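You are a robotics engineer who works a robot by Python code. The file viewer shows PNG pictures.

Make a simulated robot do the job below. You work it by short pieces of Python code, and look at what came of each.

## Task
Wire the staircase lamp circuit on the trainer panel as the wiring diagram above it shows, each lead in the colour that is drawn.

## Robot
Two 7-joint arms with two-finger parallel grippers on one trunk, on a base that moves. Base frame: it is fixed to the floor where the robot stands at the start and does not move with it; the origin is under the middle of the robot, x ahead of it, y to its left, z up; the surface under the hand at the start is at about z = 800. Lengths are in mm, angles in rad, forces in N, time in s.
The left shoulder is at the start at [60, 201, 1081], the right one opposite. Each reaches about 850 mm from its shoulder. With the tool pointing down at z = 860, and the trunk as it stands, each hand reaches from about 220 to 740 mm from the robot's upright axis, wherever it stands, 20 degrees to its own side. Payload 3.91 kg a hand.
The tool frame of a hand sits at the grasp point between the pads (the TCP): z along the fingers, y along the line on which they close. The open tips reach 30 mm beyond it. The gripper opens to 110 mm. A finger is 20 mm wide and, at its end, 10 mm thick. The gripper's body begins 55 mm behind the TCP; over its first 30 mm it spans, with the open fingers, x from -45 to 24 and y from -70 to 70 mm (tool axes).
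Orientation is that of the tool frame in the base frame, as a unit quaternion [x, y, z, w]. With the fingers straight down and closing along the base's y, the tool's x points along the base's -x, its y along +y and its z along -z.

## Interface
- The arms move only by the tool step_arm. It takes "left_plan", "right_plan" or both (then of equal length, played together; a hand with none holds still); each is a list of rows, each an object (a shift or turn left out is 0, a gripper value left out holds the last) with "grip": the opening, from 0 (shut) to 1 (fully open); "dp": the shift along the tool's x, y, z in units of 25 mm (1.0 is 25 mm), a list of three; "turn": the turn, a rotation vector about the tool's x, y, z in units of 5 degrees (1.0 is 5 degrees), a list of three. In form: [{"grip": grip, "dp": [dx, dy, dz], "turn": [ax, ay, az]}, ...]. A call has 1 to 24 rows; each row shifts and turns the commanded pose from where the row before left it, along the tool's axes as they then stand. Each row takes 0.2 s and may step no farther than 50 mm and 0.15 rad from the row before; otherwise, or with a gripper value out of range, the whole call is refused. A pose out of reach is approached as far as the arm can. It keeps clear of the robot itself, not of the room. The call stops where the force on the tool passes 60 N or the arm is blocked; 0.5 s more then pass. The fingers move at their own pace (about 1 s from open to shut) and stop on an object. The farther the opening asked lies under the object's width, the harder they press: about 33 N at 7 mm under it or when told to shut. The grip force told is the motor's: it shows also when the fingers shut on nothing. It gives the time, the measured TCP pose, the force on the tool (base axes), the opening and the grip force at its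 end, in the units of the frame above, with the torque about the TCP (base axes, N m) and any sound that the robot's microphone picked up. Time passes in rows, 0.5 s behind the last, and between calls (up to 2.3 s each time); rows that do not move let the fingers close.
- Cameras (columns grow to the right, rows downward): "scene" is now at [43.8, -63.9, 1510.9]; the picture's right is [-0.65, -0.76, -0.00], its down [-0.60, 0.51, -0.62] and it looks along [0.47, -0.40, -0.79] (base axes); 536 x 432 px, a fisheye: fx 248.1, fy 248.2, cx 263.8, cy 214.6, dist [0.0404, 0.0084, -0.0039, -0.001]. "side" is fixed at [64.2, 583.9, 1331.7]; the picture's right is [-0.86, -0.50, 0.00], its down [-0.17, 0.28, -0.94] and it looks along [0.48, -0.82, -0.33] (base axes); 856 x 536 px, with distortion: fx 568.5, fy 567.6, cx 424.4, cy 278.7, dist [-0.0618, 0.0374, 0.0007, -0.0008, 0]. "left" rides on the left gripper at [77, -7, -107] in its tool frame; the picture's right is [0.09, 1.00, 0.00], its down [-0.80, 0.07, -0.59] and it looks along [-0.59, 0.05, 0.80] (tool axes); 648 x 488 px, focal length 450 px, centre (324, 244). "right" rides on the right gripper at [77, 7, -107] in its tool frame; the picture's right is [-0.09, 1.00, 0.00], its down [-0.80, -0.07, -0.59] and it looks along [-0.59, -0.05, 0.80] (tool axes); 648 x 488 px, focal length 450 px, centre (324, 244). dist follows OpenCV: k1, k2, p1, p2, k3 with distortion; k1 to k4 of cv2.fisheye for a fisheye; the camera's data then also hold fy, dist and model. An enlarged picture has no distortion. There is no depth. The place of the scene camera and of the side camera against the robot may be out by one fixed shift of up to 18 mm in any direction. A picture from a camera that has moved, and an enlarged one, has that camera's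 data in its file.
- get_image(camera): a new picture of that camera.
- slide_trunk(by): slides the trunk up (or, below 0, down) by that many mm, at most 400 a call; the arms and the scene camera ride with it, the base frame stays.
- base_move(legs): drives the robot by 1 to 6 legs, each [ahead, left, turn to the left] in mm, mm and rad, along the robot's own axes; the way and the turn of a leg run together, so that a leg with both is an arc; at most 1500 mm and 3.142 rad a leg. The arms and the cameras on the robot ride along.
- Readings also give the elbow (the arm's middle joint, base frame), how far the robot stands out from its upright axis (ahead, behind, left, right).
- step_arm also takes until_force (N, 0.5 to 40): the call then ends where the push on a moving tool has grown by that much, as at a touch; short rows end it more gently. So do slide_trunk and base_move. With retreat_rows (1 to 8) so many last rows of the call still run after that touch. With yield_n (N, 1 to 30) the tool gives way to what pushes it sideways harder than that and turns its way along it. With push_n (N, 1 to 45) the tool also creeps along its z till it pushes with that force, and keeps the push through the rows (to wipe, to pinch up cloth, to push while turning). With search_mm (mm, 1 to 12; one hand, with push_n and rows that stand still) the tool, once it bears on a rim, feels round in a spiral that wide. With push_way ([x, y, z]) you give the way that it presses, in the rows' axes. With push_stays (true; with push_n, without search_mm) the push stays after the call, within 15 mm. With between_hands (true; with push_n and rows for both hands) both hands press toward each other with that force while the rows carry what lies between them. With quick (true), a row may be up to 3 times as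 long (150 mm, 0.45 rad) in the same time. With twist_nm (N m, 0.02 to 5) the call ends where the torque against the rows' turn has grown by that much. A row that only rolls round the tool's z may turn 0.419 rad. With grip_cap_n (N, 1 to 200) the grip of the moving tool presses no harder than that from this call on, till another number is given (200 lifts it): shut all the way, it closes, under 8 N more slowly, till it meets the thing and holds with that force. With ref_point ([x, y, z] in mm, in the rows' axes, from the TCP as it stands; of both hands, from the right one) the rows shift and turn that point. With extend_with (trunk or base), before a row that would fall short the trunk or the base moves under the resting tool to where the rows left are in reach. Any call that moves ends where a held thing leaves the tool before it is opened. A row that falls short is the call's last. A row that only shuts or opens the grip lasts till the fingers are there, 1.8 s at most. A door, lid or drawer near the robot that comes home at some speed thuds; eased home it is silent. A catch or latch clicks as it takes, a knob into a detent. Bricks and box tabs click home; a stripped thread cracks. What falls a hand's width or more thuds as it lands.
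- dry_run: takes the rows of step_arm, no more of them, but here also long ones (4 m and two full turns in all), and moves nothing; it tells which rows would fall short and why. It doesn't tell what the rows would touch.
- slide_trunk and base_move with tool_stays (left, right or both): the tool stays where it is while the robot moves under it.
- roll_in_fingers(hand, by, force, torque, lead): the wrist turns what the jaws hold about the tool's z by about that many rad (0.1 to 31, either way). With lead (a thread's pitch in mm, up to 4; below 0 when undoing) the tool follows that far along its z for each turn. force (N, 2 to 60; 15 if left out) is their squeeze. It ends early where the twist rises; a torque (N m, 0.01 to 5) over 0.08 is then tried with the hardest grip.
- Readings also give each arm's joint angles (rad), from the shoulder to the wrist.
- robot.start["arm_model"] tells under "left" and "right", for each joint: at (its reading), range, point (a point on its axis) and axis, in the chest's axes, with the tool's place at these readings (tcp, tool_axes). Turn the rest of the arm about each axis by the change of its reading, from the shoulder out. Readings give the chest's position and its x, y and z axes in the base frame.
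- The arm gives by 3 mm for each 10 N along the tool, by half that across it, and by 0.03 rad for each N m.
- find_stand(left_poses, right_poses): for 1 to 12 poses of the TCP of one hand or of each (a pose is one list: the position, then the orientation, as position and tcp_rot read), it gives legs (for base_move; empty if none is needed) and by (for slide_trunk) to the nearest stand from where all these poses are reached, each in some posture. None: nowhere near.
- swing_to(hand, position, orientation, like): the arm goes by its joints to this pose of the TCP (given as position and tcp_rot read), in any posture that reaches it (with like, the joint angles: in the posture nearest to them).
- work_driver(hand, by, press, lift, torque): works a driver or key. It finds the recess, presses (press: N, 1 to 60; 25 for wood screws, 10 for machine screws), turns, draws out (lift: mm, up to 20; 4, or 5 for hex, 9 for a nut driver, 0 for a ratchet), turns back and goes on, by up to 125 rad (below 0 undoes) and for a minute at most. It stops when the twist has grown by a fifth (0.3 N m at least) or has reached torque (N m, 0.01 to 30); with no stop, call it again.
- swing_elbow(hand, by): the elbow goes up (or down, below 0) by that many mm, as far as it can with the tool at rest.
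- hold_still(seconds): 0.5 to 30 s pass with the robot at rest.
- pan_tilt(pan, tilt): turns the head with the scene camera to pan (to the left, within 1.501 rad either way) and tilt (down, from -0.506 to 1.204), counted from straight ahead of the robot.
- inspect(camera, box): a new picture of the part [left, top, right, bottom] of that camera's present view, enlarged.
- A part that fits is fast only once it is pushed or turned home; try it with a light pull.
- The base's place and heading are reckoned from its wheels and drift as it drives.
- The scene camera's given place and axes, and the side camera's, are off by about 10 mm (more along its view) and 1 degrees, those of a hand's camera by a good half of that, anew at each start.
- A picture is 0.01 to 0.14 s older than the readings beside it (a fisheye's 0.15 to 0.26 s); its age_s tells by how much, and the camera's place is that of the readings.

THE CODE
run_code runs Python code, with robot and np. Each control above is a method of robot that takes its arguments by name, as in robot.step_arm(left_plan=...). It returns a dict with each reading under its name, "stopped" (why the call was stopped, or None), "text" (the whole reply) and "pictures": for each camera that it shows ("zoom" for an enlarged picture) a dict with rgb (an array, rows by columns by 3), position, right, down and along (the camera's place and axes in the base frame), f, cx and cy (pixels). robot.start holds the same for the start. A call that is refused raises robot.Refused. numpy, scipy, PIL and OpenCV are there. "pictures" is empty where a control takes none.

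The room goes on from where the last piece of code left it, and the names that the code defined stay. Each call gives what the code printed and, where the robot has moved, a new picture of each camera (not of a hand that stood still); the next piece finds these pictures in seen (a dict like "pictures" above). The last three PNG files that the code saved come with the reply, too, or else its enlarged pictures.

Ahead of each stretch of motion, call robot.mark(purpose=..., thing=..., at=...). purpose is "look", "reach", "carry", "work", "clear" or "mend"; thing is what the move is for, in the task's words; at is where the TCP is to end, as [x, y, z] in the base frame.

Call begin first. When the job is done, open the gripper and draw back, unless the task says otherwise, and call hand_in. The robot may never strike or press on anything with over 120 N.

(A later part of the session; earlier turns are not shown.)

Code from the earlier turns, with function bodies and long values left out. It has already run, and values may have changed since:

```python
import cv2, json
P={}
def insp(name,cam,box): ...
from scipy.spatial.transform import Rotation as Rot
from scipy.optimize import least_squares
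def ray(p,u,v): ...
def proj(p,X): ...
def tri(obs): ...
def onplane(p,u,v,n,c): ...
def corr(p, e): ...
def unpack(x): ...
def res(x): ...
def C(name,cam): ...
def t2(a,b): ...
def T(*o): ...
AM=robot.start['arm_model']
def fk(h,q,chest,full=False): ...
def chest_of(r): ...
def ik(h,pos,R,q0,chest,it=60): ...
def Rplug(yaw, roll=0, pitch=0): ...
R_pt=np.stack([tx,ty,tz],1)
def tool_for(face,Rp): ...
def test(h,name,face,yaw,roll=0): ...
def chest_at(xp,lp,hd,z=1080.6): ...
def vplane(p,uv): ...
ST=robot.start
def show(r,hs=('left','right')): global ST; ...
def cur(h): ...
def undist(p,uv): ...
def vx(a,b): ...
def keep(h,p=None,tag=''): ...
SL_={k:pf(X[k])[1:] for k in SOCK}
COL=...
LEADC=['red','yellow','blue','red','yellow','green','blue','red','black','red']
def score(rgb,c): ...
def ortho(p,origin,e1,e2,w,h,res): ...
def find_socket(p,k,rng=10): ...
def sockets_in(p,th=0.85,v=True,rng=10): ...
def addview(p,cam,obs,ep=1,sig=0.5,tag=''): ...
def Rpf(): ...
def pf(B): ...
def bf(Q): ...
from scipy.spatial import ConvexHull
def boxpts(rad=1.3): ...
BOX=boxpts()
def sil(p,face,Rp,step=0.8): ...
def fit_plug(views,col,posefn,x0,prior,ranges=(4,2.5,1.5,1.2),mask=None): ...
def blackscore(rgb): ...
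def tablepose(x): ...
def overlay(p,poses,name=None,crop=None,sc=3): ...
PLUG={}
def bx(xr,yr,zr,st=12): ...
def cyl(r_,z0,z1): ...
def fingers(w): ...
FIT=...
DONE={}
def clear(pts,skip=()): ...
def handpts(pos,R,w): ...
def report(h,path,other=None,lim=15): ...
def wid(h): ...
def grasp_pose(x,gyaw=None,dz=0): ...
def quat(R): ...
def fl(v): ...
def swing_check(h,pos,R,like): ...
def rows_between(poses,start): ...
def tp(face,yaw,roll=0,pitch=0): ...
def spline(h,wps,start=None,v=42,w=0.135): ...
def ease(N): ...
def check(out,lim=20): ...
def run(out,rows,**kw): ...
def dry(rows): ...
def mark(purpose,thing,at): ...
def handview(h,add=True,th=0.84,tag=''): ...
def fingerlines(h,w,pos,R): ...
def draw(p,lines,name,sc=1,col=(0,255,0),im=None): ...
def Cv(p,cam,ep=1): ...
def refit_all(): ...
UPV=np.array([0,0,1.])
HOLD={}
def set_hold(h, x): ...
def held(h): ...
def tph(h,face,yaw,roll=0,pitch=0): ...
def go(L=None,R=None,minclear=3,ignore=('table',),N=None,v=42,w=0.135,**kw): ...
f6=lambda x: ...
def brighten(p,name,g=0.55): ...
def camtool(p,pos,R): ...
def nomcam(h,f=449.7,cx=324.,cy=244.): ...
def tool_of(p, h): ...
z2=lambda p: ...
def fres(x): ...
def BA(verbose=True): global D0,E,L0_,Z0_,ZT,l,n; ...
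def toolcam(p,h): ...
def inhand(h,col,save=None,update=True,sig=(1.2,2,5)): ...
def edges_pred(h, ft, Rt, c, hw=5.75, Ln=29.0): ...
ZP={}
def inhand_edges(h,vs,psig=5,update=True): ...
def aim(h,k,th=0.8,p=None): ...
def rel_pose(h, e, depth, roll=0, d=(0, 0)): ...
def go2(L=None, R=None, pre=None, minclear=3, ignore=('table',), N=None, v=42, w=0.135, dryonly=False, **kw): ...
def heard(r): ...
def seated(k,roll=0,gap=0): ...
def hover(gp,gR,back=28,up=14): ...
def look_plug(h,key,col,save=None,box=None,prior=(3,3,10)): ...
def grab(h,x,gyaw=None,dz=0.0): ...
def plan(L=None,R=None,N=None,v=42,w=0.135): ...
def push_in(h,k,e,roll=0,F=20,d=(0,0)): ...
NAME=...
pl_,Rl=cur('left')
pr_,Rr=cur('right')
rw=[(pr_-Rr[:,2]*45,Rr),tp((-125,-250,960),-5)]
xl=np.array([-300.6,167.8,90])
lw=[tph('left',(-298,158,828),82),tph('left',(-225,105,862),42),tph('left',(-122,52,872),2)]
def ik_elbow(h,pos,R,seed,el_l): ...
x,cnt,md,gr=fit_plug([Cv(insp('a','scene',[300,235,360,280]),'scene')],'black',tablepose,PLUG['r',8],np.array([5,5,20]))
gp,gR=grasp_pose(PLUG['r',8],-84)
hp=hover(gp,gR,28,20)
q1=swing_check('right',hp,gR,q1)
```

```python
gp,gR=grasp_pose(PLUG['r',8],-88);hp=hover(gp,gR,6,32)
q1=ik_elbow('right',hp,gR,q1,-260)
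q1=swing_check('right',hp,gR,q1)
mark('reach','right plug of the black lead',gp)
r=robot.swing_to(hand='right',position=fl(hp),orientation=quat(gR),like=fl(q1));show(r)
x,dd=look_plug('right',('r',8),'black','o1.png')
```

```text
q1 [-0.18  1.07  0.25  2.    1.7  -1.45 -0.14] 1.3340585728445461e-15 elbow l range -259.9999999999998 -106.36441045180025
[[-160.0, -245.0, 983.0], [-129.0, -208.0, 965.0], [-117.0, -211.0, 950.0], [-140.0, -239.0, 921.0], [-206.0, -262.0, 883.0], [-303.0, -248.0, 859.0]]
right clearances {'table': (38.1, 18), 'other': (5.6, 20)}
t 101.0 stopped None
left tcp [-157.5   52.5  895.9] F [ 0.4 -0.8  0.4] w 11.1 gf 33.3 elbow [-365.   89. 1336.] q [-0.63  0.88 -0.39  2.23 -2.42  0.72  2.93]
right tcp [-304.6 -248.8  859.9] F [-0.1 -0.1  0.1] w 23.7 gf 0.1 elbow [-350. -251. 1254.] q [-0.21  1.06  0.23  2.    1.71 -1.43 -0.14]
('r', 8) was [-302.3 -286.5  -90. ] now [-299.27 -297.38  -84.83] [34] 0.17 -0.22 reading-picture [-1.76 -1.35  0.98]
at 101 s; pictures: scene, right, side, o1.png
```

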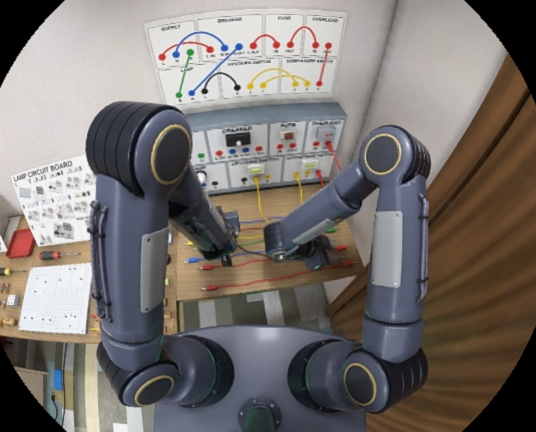

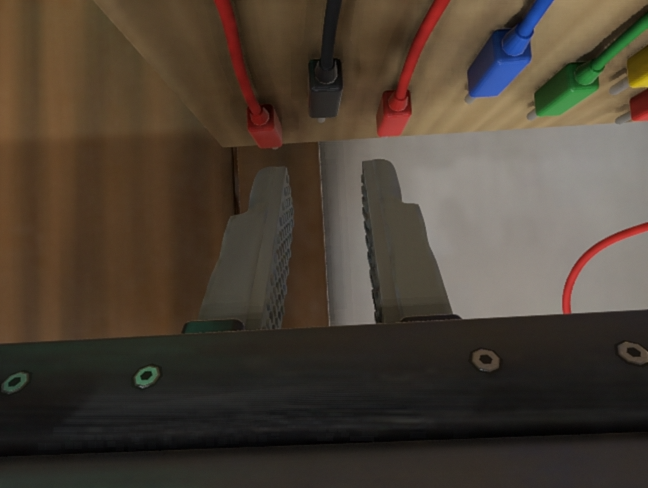

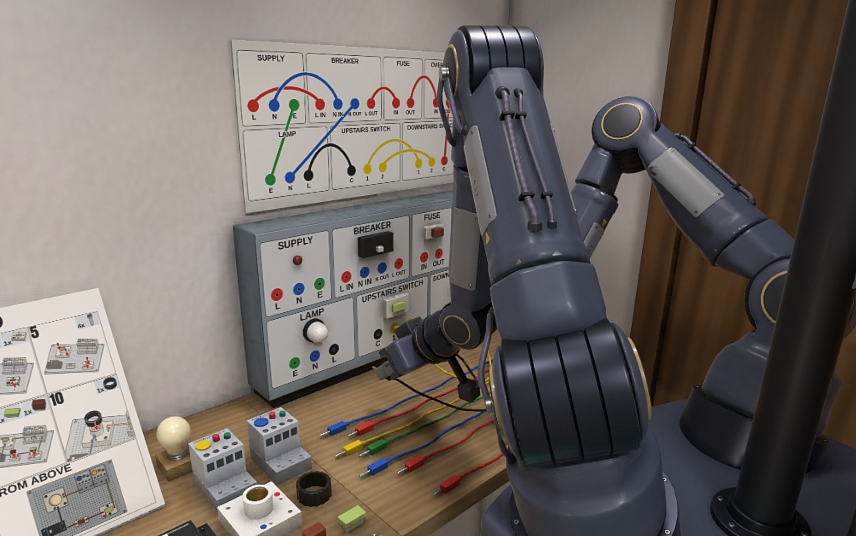

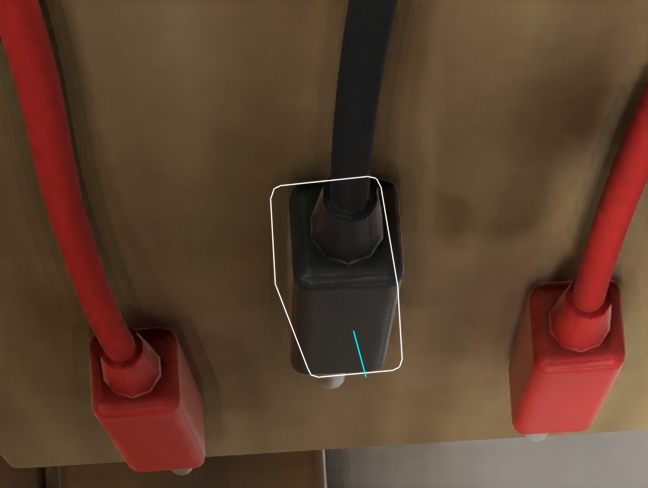

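```python
p=robot.inspect(camera='right',box=[225,15,425,165])['pictures']['zoom'];z=Cv(p,'right')
for i in(7,9): print(i,PLUG['r',i],fit_plug([z],'red',tablepose,PLUG['r',i],np.array([9,9,20])))
best=[]
for yw in(-90,-96,-100):
    o=fit_plug([z],'black',tablepose,np.array([-302,-297,yw]),np.array([9,9,20]));print(o);best.append(o)
x=max(best,key=lambda o:o[1][0])[0]
overlay(z,[tablepose(x)],'o1.png',sc=1);
print(pf(onplane(Cv(P['a'],'scene'),265,268,[0,0,1],806)))
```

```text
7 [-271.07 -331.33  -89.5 ] (array([-270.4 , -329.25,  -90.03]), [57], 0.06903237790787065, np.float64(-0.27008305448738384))
9 [-329.39 -338.33  -88.84] (array([-328.5 , -337.14,  -88.85]), [44], 0.07297911181976317, np.float64(-0.2433508382519153))
(array([-301.18, -297.83,  -93.01]), [44], 0.14367094026900207, np.float64(-0.6441994392023156))
(array([-301.18, -297.82,  -93.  ]), [44], 0.14784964992181215, np.float64(-0.6399693257905094))
(array([-301.39, -297.8 ,  -93.45]), [38], 0.10197501443463186, np.float64(-0.5790139510628831))
[-298.68 -268.31  800.86]
at 101 s; pictures: o1.png
```

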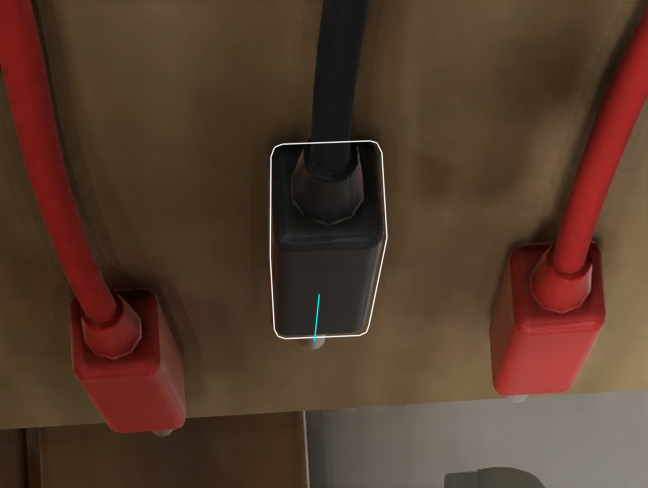

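```python
def grab(h,x,gyaw=None,dz=0.5):
    gp,gR=grasp_pose(x,gyaw,dz);p0,R0=cur(h);d=p0-gp
    wps=[(gp+d*a+UPV*b,gR) for a,b in((.6,2),(.25,2.5),(.06,1.2),(0,0))]
    r=robot.step_arm(**{h+'_plan':rows_between(wps,cur(h))+[{'dp':[0,0,0]},{'grip':0.0}]});show(r,[h])
    p0,R0=cur(h);print('miss',(Rpf().T@(p0-gp)).round(1),'low corner',(p0+R0@[10,0,30])[2].round(1))
    set_hold(h,x);ZP[h]=robot.inspect(camera=h,box=[270,135,378,216])['pictures']['zoom']
    print(edges_pred(h,*HOLD[h],toolcam(ZP[h],h)).round().tolist())
    return r
xr=np.array([-302.3,-298.7,-93.3])
r=grab('right',xr,-91)
```

```text
t 102.7 stopped None
right tcp [-300.5 -264.2  822.3] F [-0.2  0.4 -0.6] w 10.7 gf 32.6 elbow [-333. -257. 1227.] q [-0.16  1.15  0.17  1.93  1.68 -1.38 -0.11]
miss [ 0.5  1.  -1.3] low corner 800.3
right hold [-6.03  0.   40.3 ] 130.56 nominal [-4.37  0.   40.13] 130.0
[[314.0, 103.0], [326.0, 314.0], [350.0, 406.0]]
at 103 s; pictures: scene, right, side, 182_zoom.png
```

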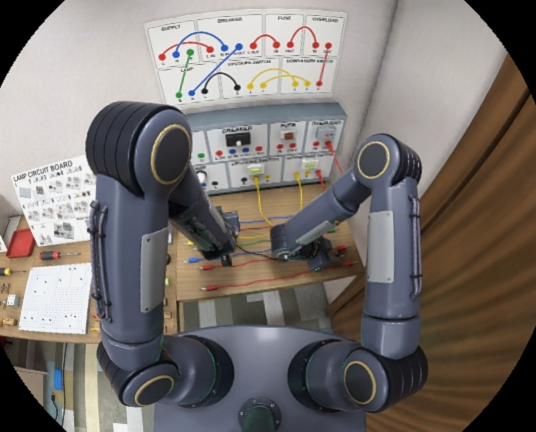

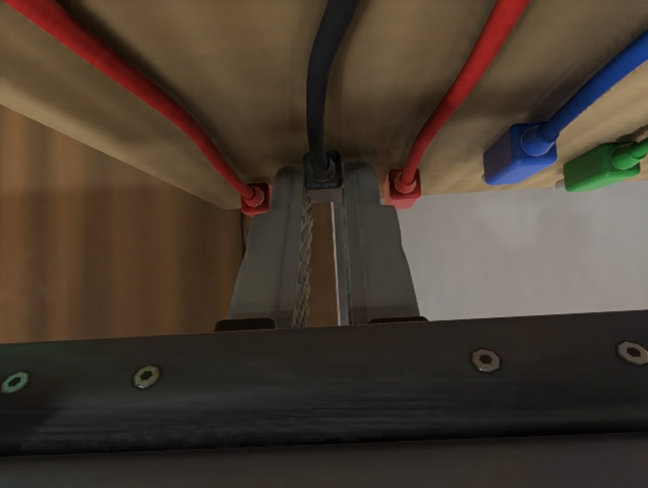

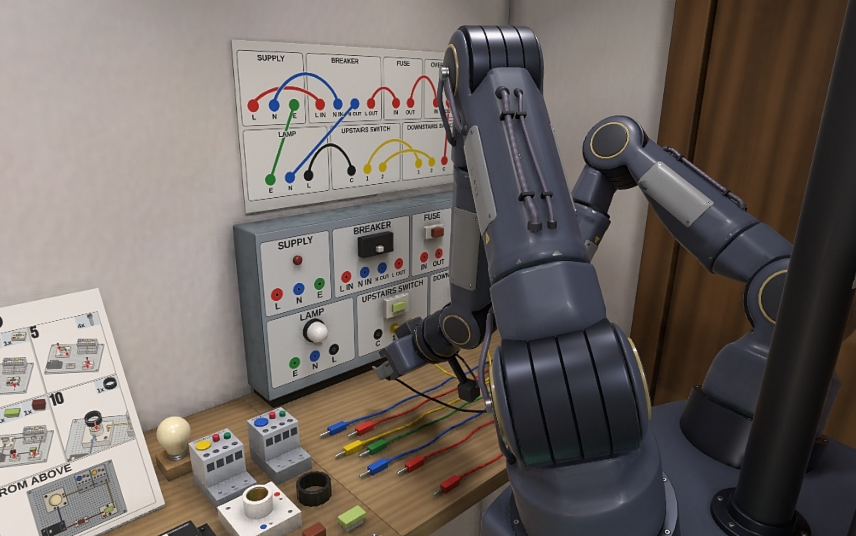

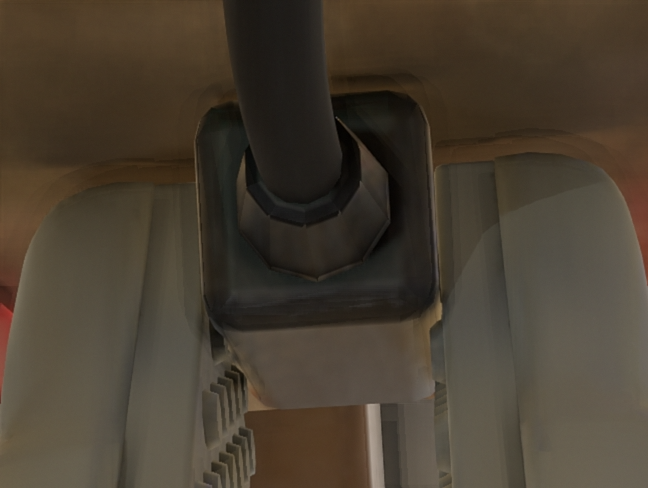

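```python
ft,Rt=HOLD['right'];HOLD['right']=(ft-Rt[:,0]*2.5,Rt)
inhand_edges('right',[97,317,405])
rw=[tph('right',(-298,-290,835),-86),tph('right',(-200,-210,905),-42),tph('right',(-95,-75,905),-6),tph('right',(-38,*SL_['UC']),0)]
lw=[tph('left',(-100,90,900),0),tph('left',(-70,108,890),0)]
mark('carry','right plug of the black lead to upstairs switch C',tph('right',(0,*SL_['UC']),0)[0])
r=go2(L=lw,R=rw,v=35)
er=aim('right','UC')
```

```text
right along,up,nose-down [-0.13  0.43  0.25] pred [[311.0, 98.0], [324.0, 314.0], [349.0, 405.0]]
left clearances {'other': (10.7, 15)}
right clearances {'other': (10.7, 15)}
t 106.8 stopped None
left tcp [-104.6  109.5  910.8] F [-0.6  0.6 -0.2] w 11.1 gf 33.2 elbow [-339.  197. 1334.] q [-0.2   0.72 -0.18  2.15 -2.56  0.67  2.66]
right tcp [-68.4 -38.4 891.5] F [-0.  -0.2 -0.5] w 10.7 gf 33.2 elbow [-342. -223. 1249.] q [-0.3   1.12  0.28  1.65  0.94 -0.74 -1.09]
left rows 16 miss [-0.1  1.5 -0.2] [ 0.06 -0.01  0.25]
right rows 16 miss [1.6 0.8 0.6] [-0.59 -0.16 -0.2 ]
UC seen [('LL', [-0.8, -0.2]), ('U2', [-0.6, 0.1])] face rel. socket (picture) [-36.12   0.31  -0.44] (reading) [-36.35   0.49   0.68]
at 107 s; pictures: scene, right, left, side
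```

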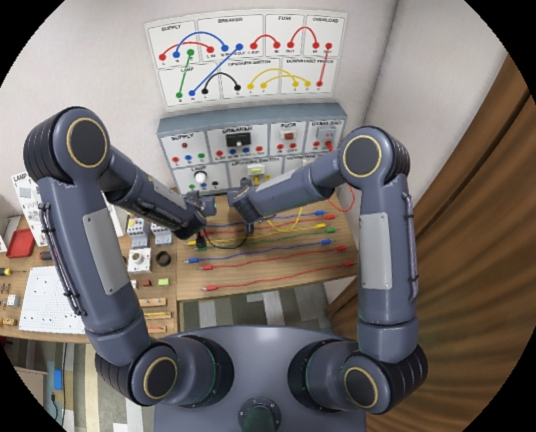

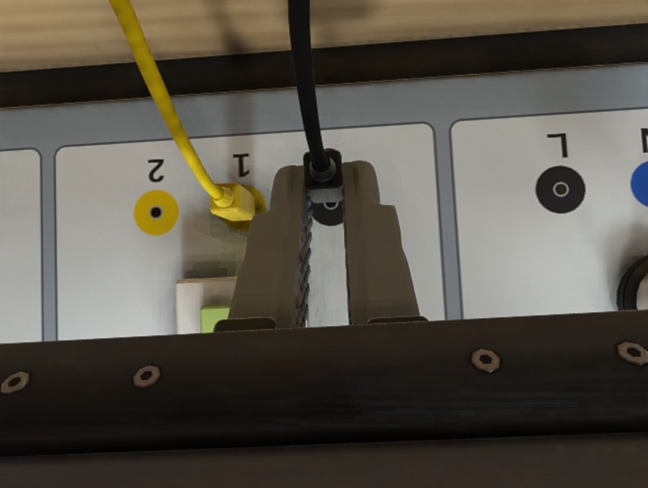

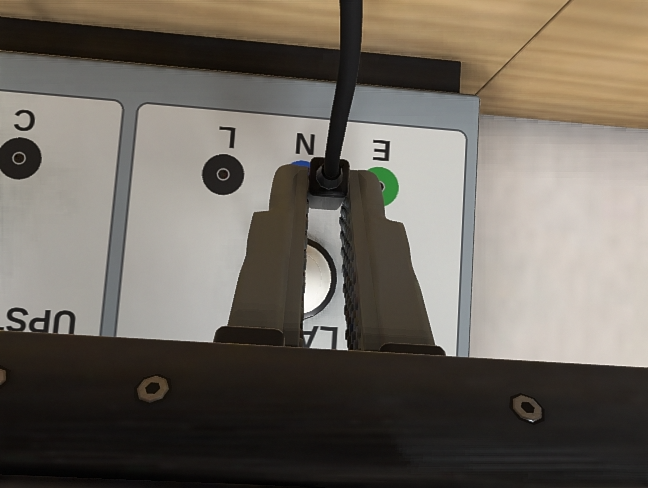

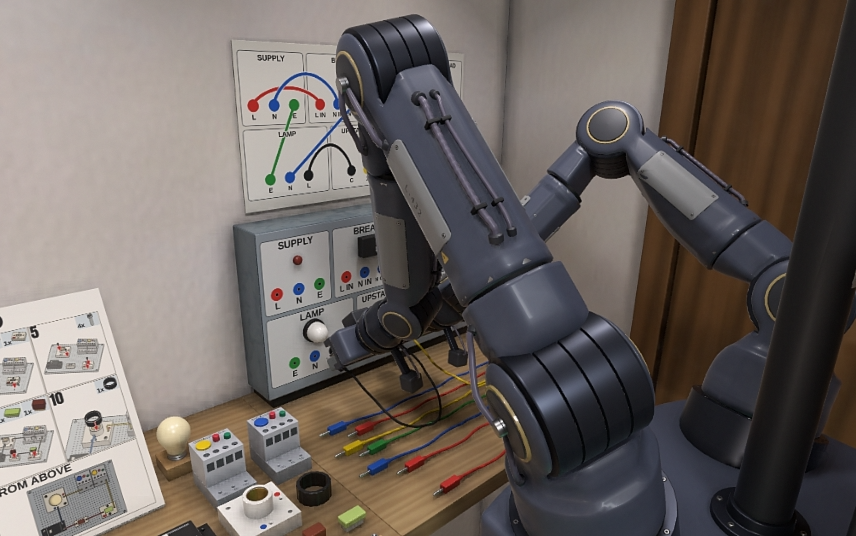

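```python
ok=push_in('right','UC',er,d=(0,0.3))
if ok:
    pr_,Rr=cur('right')
    rw=[(pr_-Rr[:,2]*45,Rr),tp((-120,-150,950),-5),tp((-135,-260,955),-15)]
    lw=[tph('left',(-58,72,873),0),tph('left',(-38,*SL_['LL']),0)]
    mark('carry','left plug of the black lead to lamp L',tph('left',(0,*SL_['LL']),0)[0])
    LAG={'left':4};r=go2(L=lw,R=rw,pre={'right':24},v=35);LAG={}
    el=aim('left','LL')
```

```text
t 110.2 stopped None
right tcp [-30.6 -38.6 891.7] F [-15.9  -0.3   3. ] w 10.7 gf 32.9 elbow [-333. -218. 1237.] q [-0.29  1.16  0.26  1.5   1.03 -0.64 -1.23]
UC face rel socket [1.22 0.81 0.59] ['heard: snap']
left clearances {'other': (10.8, 1)}
right clearances {'upsw': (5.3, 0), 'panel': (12.8, 0), 'plugU1': (11.8, 0), 'plugUC': (4.2, 0), 'other': (10.8, 1)}
t 115.1 stopped None
left tcp [-70.9  58.3 891.1] F [0.1 0.4 0.1] w 11.1 gf 33.3 elbow [-310.  169. 1308.] q [-0.24  0.86 -0.12  1.97 -2.42  0.68  2.56]
right tcp [-159.5 -251.9  976.6] F [ 0.3 -0.5 -0.3] w 23.9 gf 0.0 elbow [-476. -334. 1348.] q [ 0.01  0.56  0.23  2.11  0.9  -0.66 -0.99]
left rows 12 miss [ 1.6 -2.5  0.4] [-0.18 -0.3  -0.25]
right rows 12 miss [ 7.9 -0.6 -0.9] [-0.04 -0.09 -0.22]
LL seen [('LE', [-1.1, -0.4]), ('LN', [-0.9, -0.4])] face rel. socket (picture) [-36.4   -1.88   0.52] (reading) [-36.26  -2.74   0.53]
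at 115 s; pictures: scene, right, left, side
```

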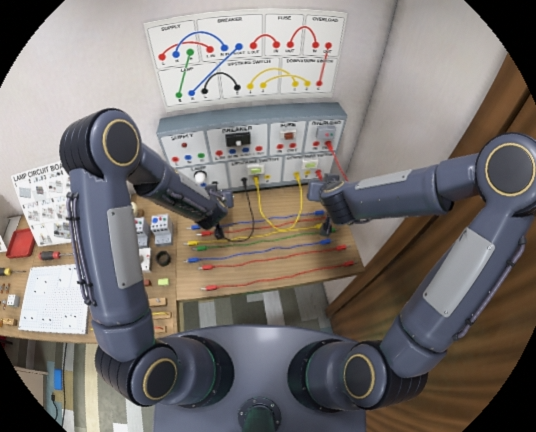

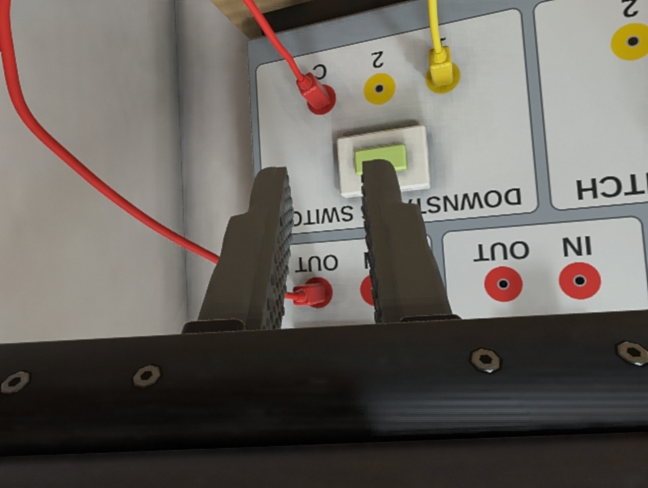

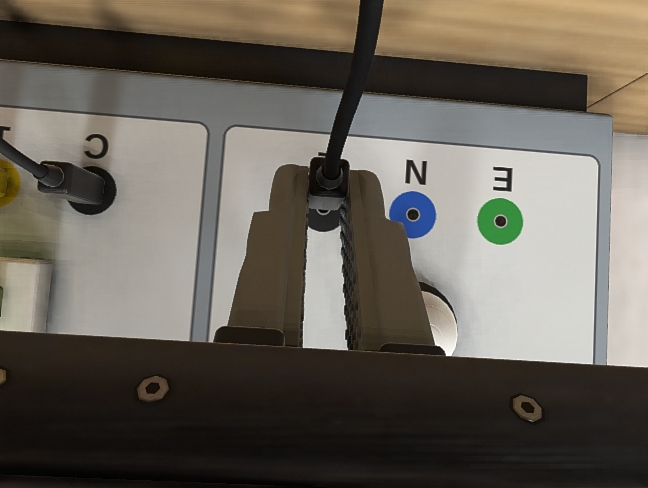

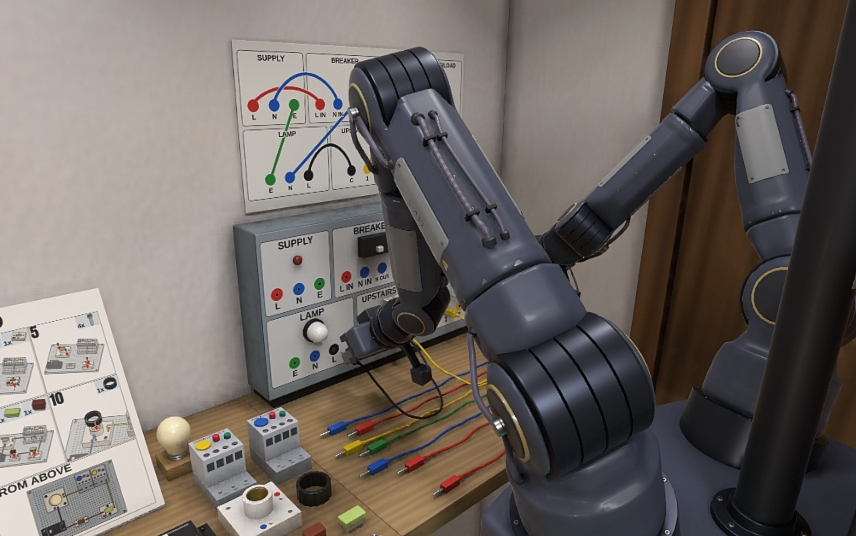

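```python
c=Cv(insp('a','left',[20,140,160,245]),'left');overlay(c,[seated('UC')],'o1.png',sc=1)
def push_in(h,k,e,roll=0,F=20,d=(0,0)):
    xs=[-36,-31,-26.5,-23,-20.5,-18,-15,-12,-9,-6,-3.5,-1.5,0.5,2.5,4.5,6.5,8,9.5,11,12.5]
    wps=[rel_pose(h,e,x,roll,d) for x in xs if x>e[0]+1]
    mark('work',f'{COL[k]} plug into {NAME[k]}',rel_pose(h,e,0,roll)[0])
    r=robot.step_arm(**{h+'_plan':rows_between(wps,cur(h))},until_force=F);show(r,[h])
    dd=pf(held(h)[0])-np.r_[0,SL_[k]];print(k,'face rel socket',dd,heard(r))
    ok=any('snap' in t for t in heard(r)) and dd[0]>-6 and bool(r['stopped'])
    if ok: DONE[k]=COL[k]
    return ok
ok=push_in('left','LL',el)
```

```text
a (488, 648, 3) 2081.4 1407.1 482.4
t 119.2 stopped stopped in row 18 (left hand): the force on the tool changed by as much as was asked; the commanded pose now lies on the row's line, as far along as the tool got
left tcp [-35.2  60.5 891.3] F [-4.4  0.1  4.3] w 11.1 gf 32.6 elbow [-300.  165. 1298.] q [-0.21  0.89 -0.13  1.84 -2.37  0.59  2.47]
LL face rel socket [-0.66 -0.43  0.55] ['heard: snap']
at 119 s; pictures: scene, left, side, o1.png
```

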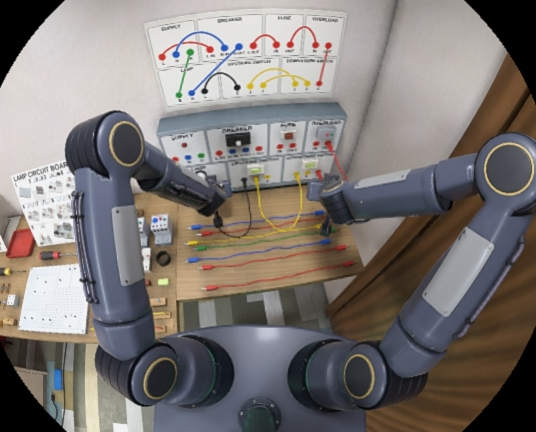

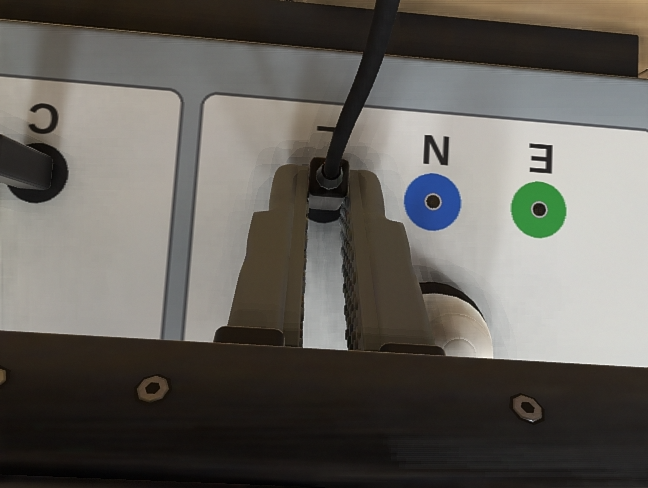

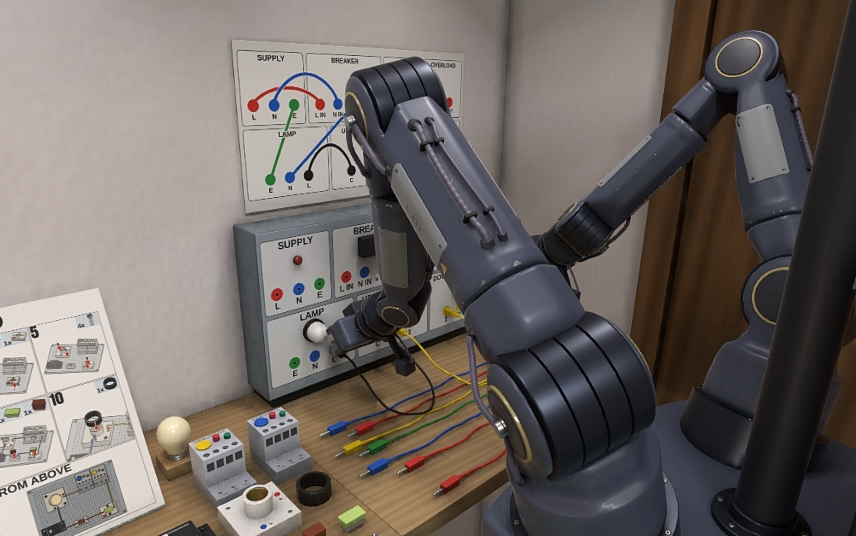

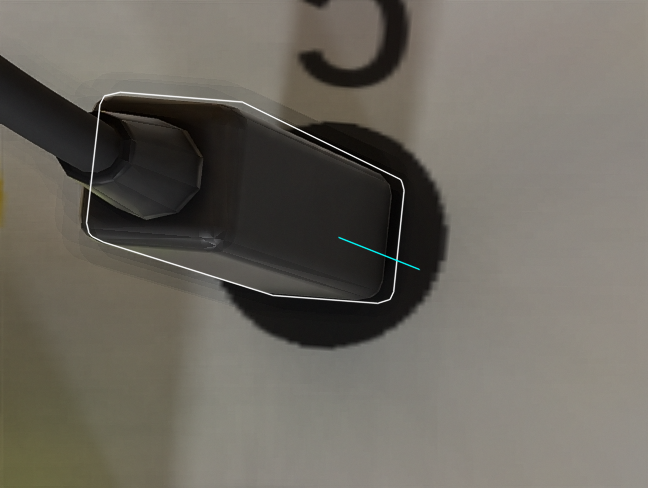

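```python
def side_fit(key):
    c0=Cv(robot.start['pictures']['side'],'side');f,Rp=tablepose(PLUG[key]);u,v=proj(c0,f-15*Rp[:,0])
    c=Cv(robot.inspect(camera='side',box=[int(u-45),int(v-30),int(u+45),int(v+30)])['pictures']['zoom'],'side')
    o=fit_plug([c],LEADC[key[1]],tablepose,PLUG[key],np.array([9,9,20]),ranges=(6,4,2.5,1.5,1.2));print(key,PLUG[key],o);return o[0]
x=side_fit(('l',2));PLUG['l',2]=x+[-0.8,0.3,0]
pl_,Rl=cur('left');gp,gR=grasp_pose(PLUG['l',2],77)
lw=[(pl_-Rl[:,2]*45,Rl),tp((-95,100,915),35),(hover(gp,gR,14,26),gR)]
mark('reach','left plug of the near blue lead',gp)
r=go2(L=lw,pre={'left':25},v=35)
x,dd=look_plug('left',('l',2),'blue','o1.png')
```

```text
('l', 2) [-120.32  157.48   89.42] (array([-119.97,  154.94,   89.45]), [88], 0.015176171384066323, np.float64(-0.5001661004904235))
left clearances {'lamp': (0.1, 0), 'plugLL': (5.1, 0)}
Traceback (most recent call last):
  File "code70", line 10, in <module>
    r=go2(L=lw,pre={'left':25},v=35)
  File "code46", line 16, in go2
    if bad: raise RuntimeError(f'not moved: {h} row {i} {bad}')
            ^^^^^^^^^^^^^^^^^^^^^^^^^^^^^^^^^^^^^^^^^^^^^^^^^^^
RuntimeError: not moved: left row 0 {'lamp': 0.1}
at 119 s; pictures: 196_zoom.png
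```

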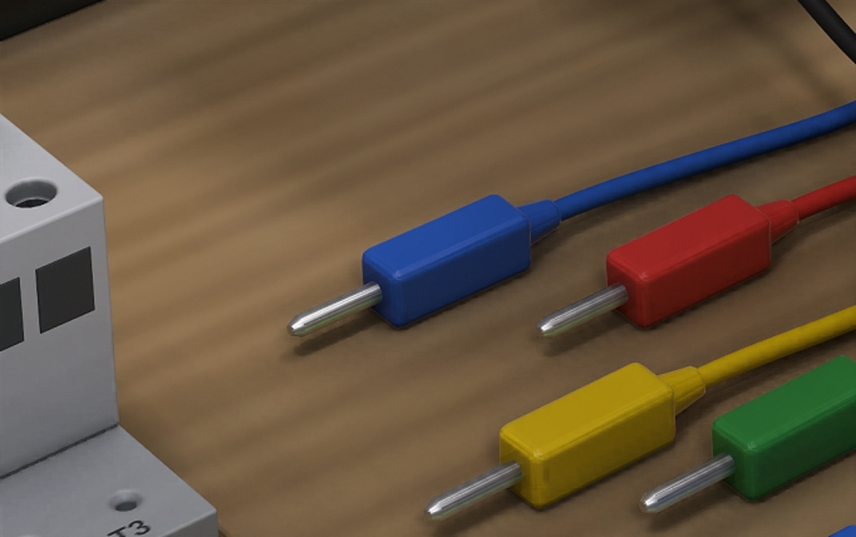

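```python
FIT.pop('lamp');FIT['lampring']=((-7,0),(81,125),(899,943))
_clear=clear
LAMP=(np.array([-15.5,102.9,920.8]),19.)
def clear(pts,skip=()):
    o=_clear(pts,skip);o['lamp']=float(np.linalg.norm(pf(pts)-LAMP[0],axis=1).min()-LAMP[1]);return o
def ball(p):
    d=bf(LAMP[0])-p['position'];d/=np.linalg.norm(d);a=np.cross(d,UPV);a/=np.linalg.norm(a);b=np.cross(d,a)
    return np.array([bf(LAMP[0])+LAMP[1]*(np.cos(t)*a+np.sin(t)*b) for t in np.linspace(0,6.3,50)])
c=Cv(insp('b','side',[285,308,355,355]),'side');draw(c,[ball(c)],'o2.png')
GP={'th':0.,'back':0.}
def grasp_pose(x,gyaw=None,dz=0):
    gyaw=x[2] if gyaw is None else gyaw
    f,Rp=tablepose(x);c=f-18*Rp[:,0];Rg=Rplug(gyaw);low=c+Rg@np.array([1-GP['back'],0,-4.5+dz])
    R=Rplug(gyaw,0,-GP['th'])@R_pt
    return low-R@np.array([10,0,30.]),R
GP.update(th=2,back=2)
gp,gR=grasp_pose(PLUG['l',2],77)
lw=[(pl_-Rl[:,2]*45,Rl),tp((-95,100,915),35),(hover(gp,gR,14,26),gR)]
r=go2(L=lw,pre={'left':25},v=35)
x,dd=look_plug('left',('l',2),'blue','o1.png')
```

```text
b (537, 856, 3) 6433.7 1612.6 -332.0
left clearances {'lampring': (13.6, 0), 'plugLL': (5.1, 0), 'lamp': (8.1, 0)}
t 123.9 stopped None
left tcp [-128.1  108.2  856.8] F [-0.6 -0.4  0.1] w 24.6 gf 0.1 elbow [-283.   77. 1242.] q [-0.39  1.18 -0.15  1.51 -1.09  1.3   2.62]
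left rows 17 miss [-0.5 -0.3 -0.3] [0.21 0.44 0.14]
('l', 2) was [-120.77  155.24   89.45] now [-121.24  154.56   88.98] [44] 0.06 -0.51 reading-picture [-0.86  1.25  2.23]
at 124 s; pictures: scene, left, side, o2.png, o1.png
```

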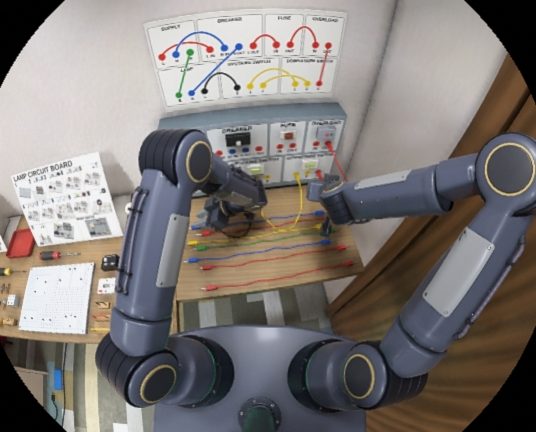

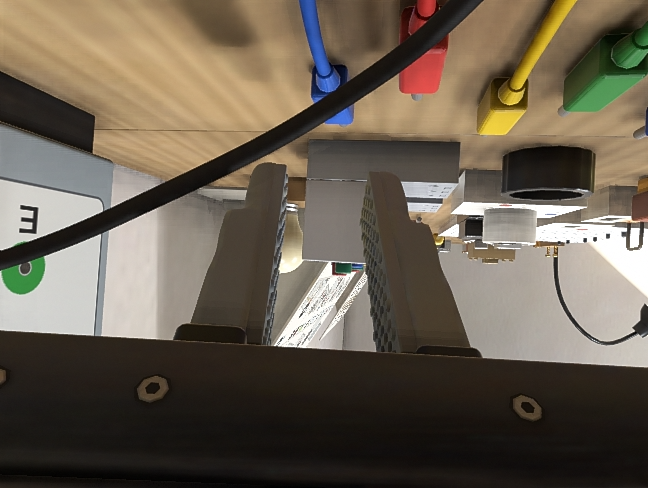

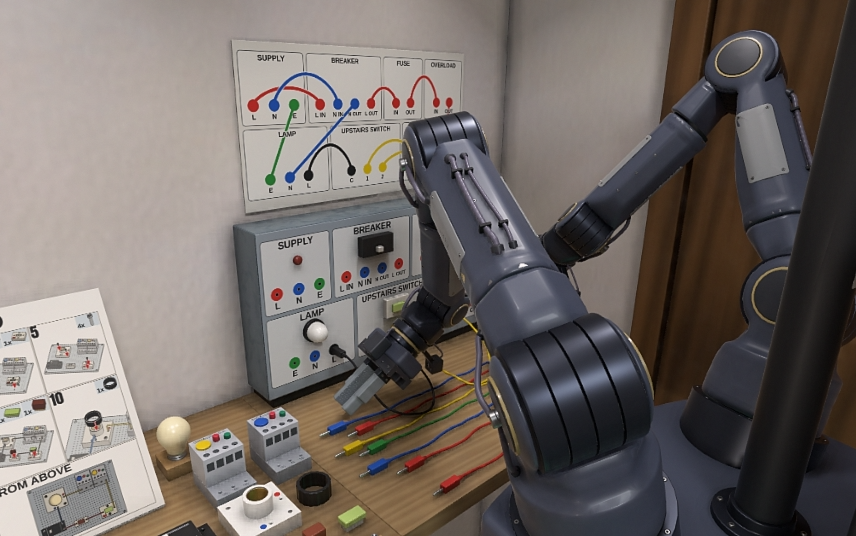

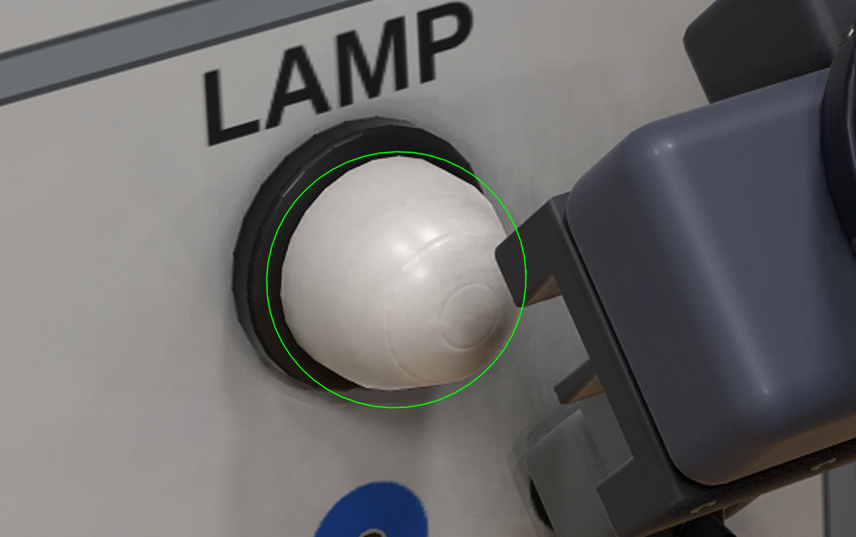

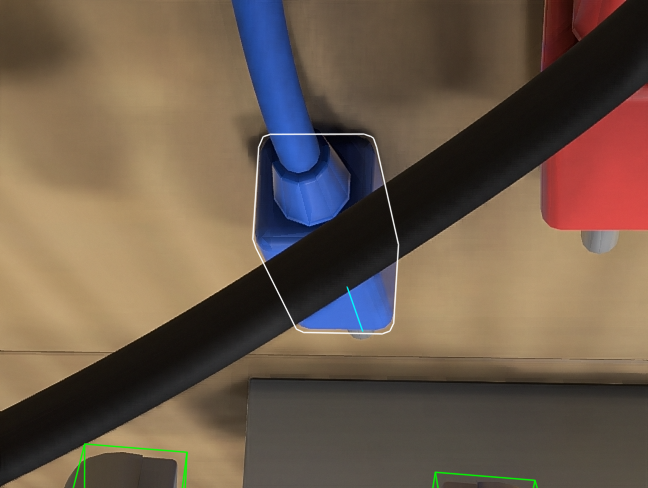

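```python
xl=np.array([-121.5,155.3,89])
r=grab('left',xl,77)
```

```text
t 125.6 stopped None
left tcp [-123.7  117.   822.8] F [ 0.3 -0.5  0. ] w 11.0 gf 33.6 elbow [-277.   74. 1219.] q [-0.36  1.24 -0.18  1.49 -1.12  1.24  2.67]
miss [ 2.2 -2.3 -0.2] low corner 801.5
left hold [-6.35  0.   43.74] 128.29 nominal [-4.37  0.   40.13] 130.0
[[362.0, 123.0], [346.0, 343.0], [316.0, 415.0]]
at 126 s; pictures: scene, left, side, 204_zoom.png
```

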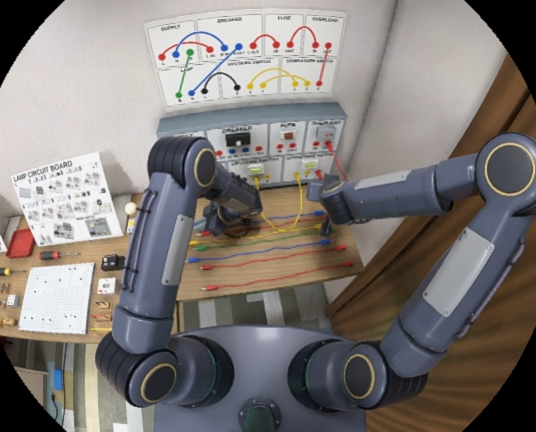

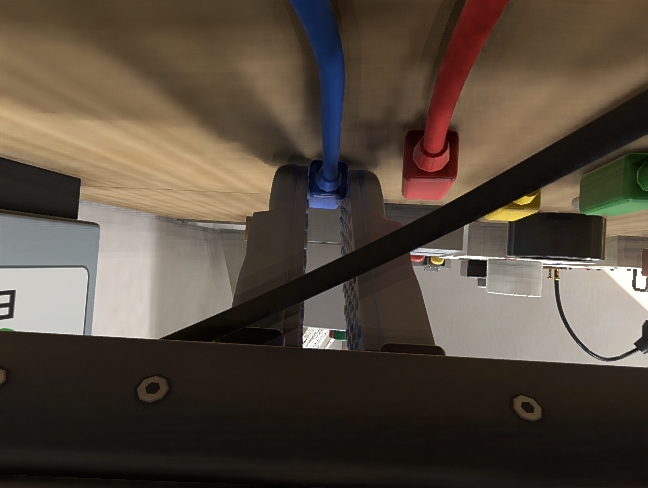

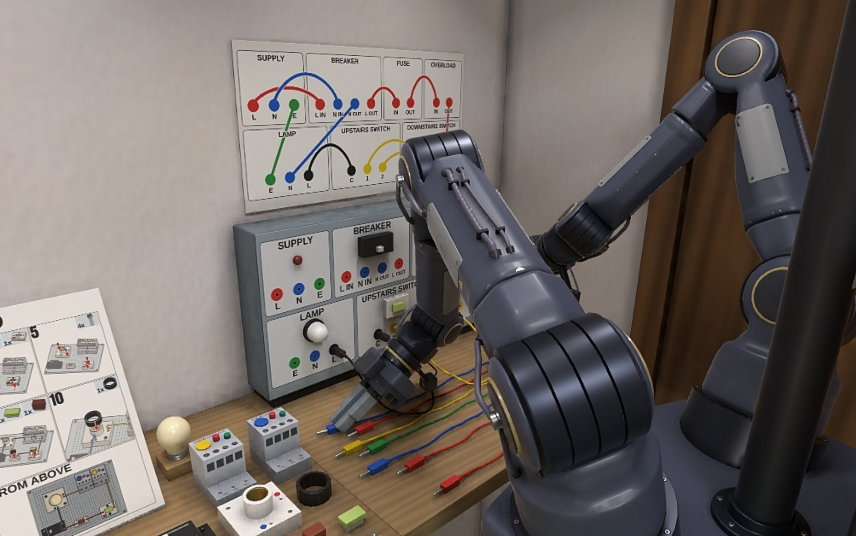

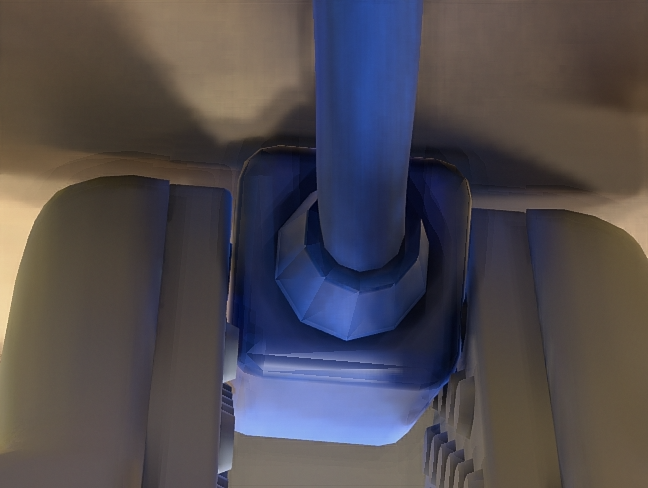

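```python
inhand_edges('left',[152,368,440])
GP.update(th=0,back=0.5)
PLUG['r',2]=np.array([-127.2,-297.,-90.])
gp,gR=grasp_pose(PLUG['r',2],-82)
lw=[tph('left',(-116,148,822),72),tph('left',(-100,120,848),42),tph('left',(-78,96,862),12)]
rw=[tp((-122,-275,895),-55),(hover(gp,gR,14,26),gR)]
mark('reach','right plug of the near blue lead',gp)
LAG={'right':4};r=go2(L=lw,R=rw,v=35);LAG={}
x,dd=look_plug('right',('r',2),'blue','o1.png',prior=(6,9,15))
```

```text
left along,up,nose-down [ 0.17  1.42 -0.25] pred [[360.0, 151.0], [344.0, 370.0], [314.0, 440.0]]
left clearances {}
right clearances {}
t 129.6 stopped None
left tcp [-117.3   91.4  882.1] F [-0.5 -0.  -0.2] w 11.0 gf 33.0 elbow [-324.  128. 1311.] q [-0.39  0.9  -0.24  2.11 -2.3   0.83  2.79]
right tcp [-132.1 -250.9  859.3] F [ 0.6 -0.7  0. ] w 23.9 gf 0.0 elbow [-327. -236. 1213.] q [-0.21  1.21  0.17  1.41  1.68 -1.4  -0.66]
left rows 15 miss [-1.8  3.4 -0.7] [0.24 0.03 0.1 ]
right rows 15 miss [-1.2  1.6  1.2] [0.1  0.01 0.15]
('r', 2) was [-127.2 -297.   -90. ] now [-123.9  -300.47  -80.93] [25] 0.17 -0.01 reading-picture [-0.95  0.95  1.81]
at 130 s; pictures: scene, right, left, side, o1.png
```

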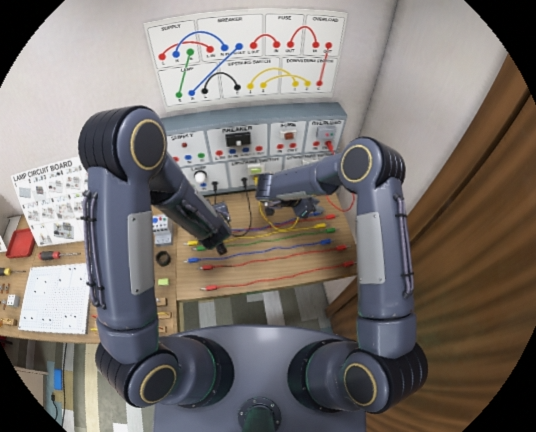

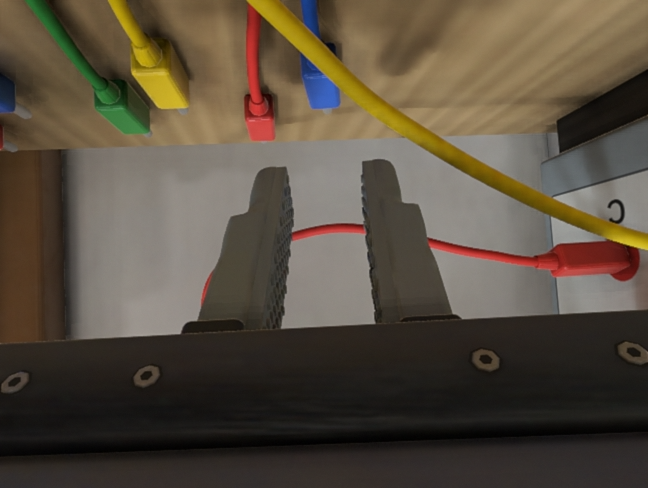

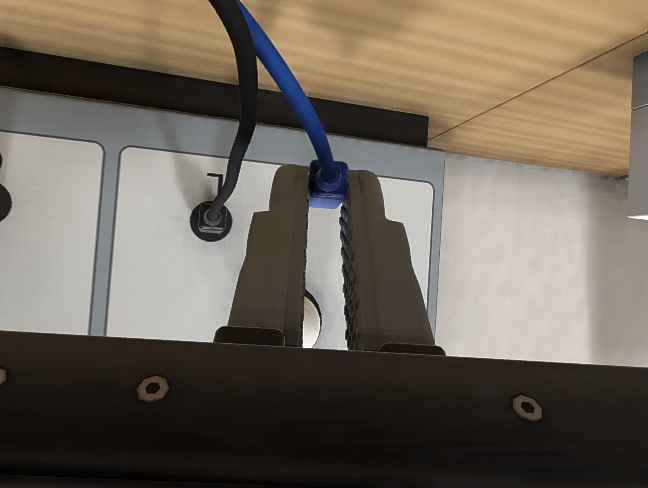

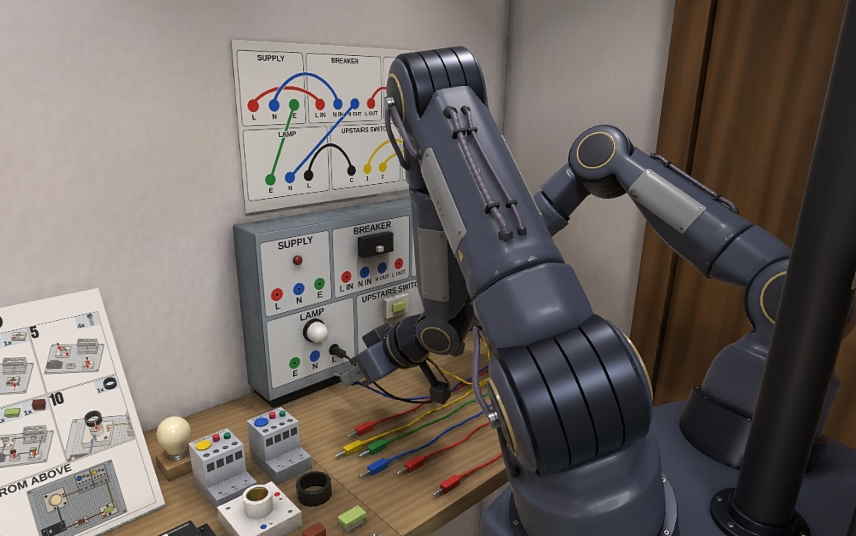

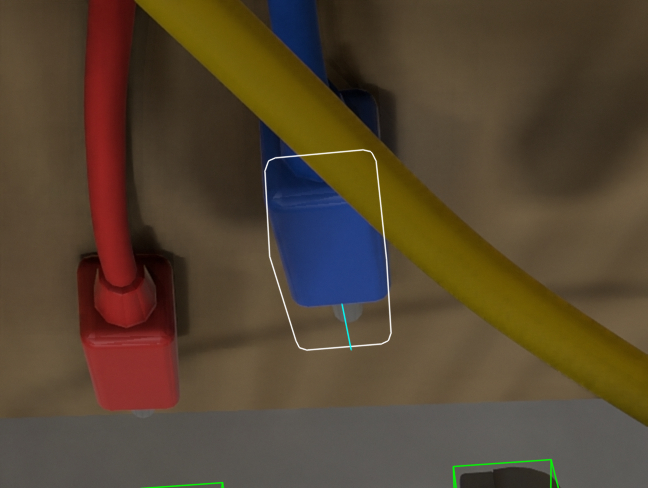

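```python
def iou_score(z,sc_,x):
    f,Rp=tablepose(x);uv=proj(z,f+BOX@Rp.T);hv=uv[ConvexHull(uv).vertices];m=np.zeros(sc_.shape,np.uint8);cv2.fillConvexPoly(m,np.round(hv).astype(np.int32),1)
    k=max(3,int(1.5*z['f']/np.linalg.norm(f-z['position'])));ring=cv2.dilate(m,np.ones((2*k+1,2*k+1),np.uint8))-m
    return sc_[m>0].mean()-sc_[ring>0].mean() if m.sum()>50 and ring.sum()>50 else -9
def search_plug(z,col,x0,span=(12,30,24)):
    sc_=score(z['rgb'],col) if col!='black' else blackscore(z['rgb']);s2=cv2.resize(sc_,None,fx=.25,fy=.25,interpolation=cv2.INTER_AREA)
    z2_=dict(z);z2_.update(f=z['f']/4,cx=z['cx']/4,cy=z['cy']/4)
    C_=[np.array(x0)+[a,b,c] for a in np.arange(-span[0],span[0]+1,2) for b in np.arange(-span[1],span[1]+1,4) for c in np.arange(-span[2],span[2]+1,6)]
    S_=np.array([iou_score(z2_,s2,c) for c in C_]);res_=[]
    for i in np.argsort(-S_)[:4]:
        x,cnt,md,gr=fit_plug([z],col,tablepose,C_[i],np.array([5,5,15]),ranges=(3,2,1.5,1.2));res_.append((iou_score(z,sc_,x),x,cnt,md))
    return max(res_,key=lambda a:a[0])
def look_plug(h,key,col,save=None,span=(8,24,18)):
    x0=PLUG[key];p0=robot.get_image(camera=h)['pictures'][h];uv=proj(Cv(p0,h),tablepose(x0)[0]-15*tablepose(x0)[1][:,0])
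    u,v=np.clip(uv,[100,75],[548,413]).astype(int)
    p=robot.inspect(camera=h,box=[int(u-100),int(v-75),int(u+100),int(v+75)])['pictures']['zoom'];z=Cv(p,h)
    s_,x,cnt,md=search_plug(z,col,x0,span);tp_,tR=tool_of(p,h);dd=pf(cur(h)[0])-pf(tp_)
    print(key,'was',x0,'now',x,round(s_,2),cnt,round(md,2),'reading-picture',dd);LOOK[h]=z
    if save: draw(z,fingerlines(h,wid(h),tp_,tR),save,im=overlay(z,[tablepose(x)],sc=1))
    return x,dd
LOOK={}
x,dd=look_plug('right',('r',2),'blue','o1.png')
print(PLUG['r',3],fit_plug([LOOK['right']],'red',tablepose,PLUG['r',3],np.array([9,9,20])))
```

```text
('r', 2) was [-127.2 -297.   -90. ] now [-124.12 -293.15  -79.05] 0.51 [23] 0.05 reading-picture [-0.95  0.95  1.81]
[-150.67 -329.8   -89.86] (array([-151.03, -325.67,  -90.22]), [70], 0.0678587608508408, np.float64(-0.4145019603666857))
at 130 s; pictures: o1.png
```

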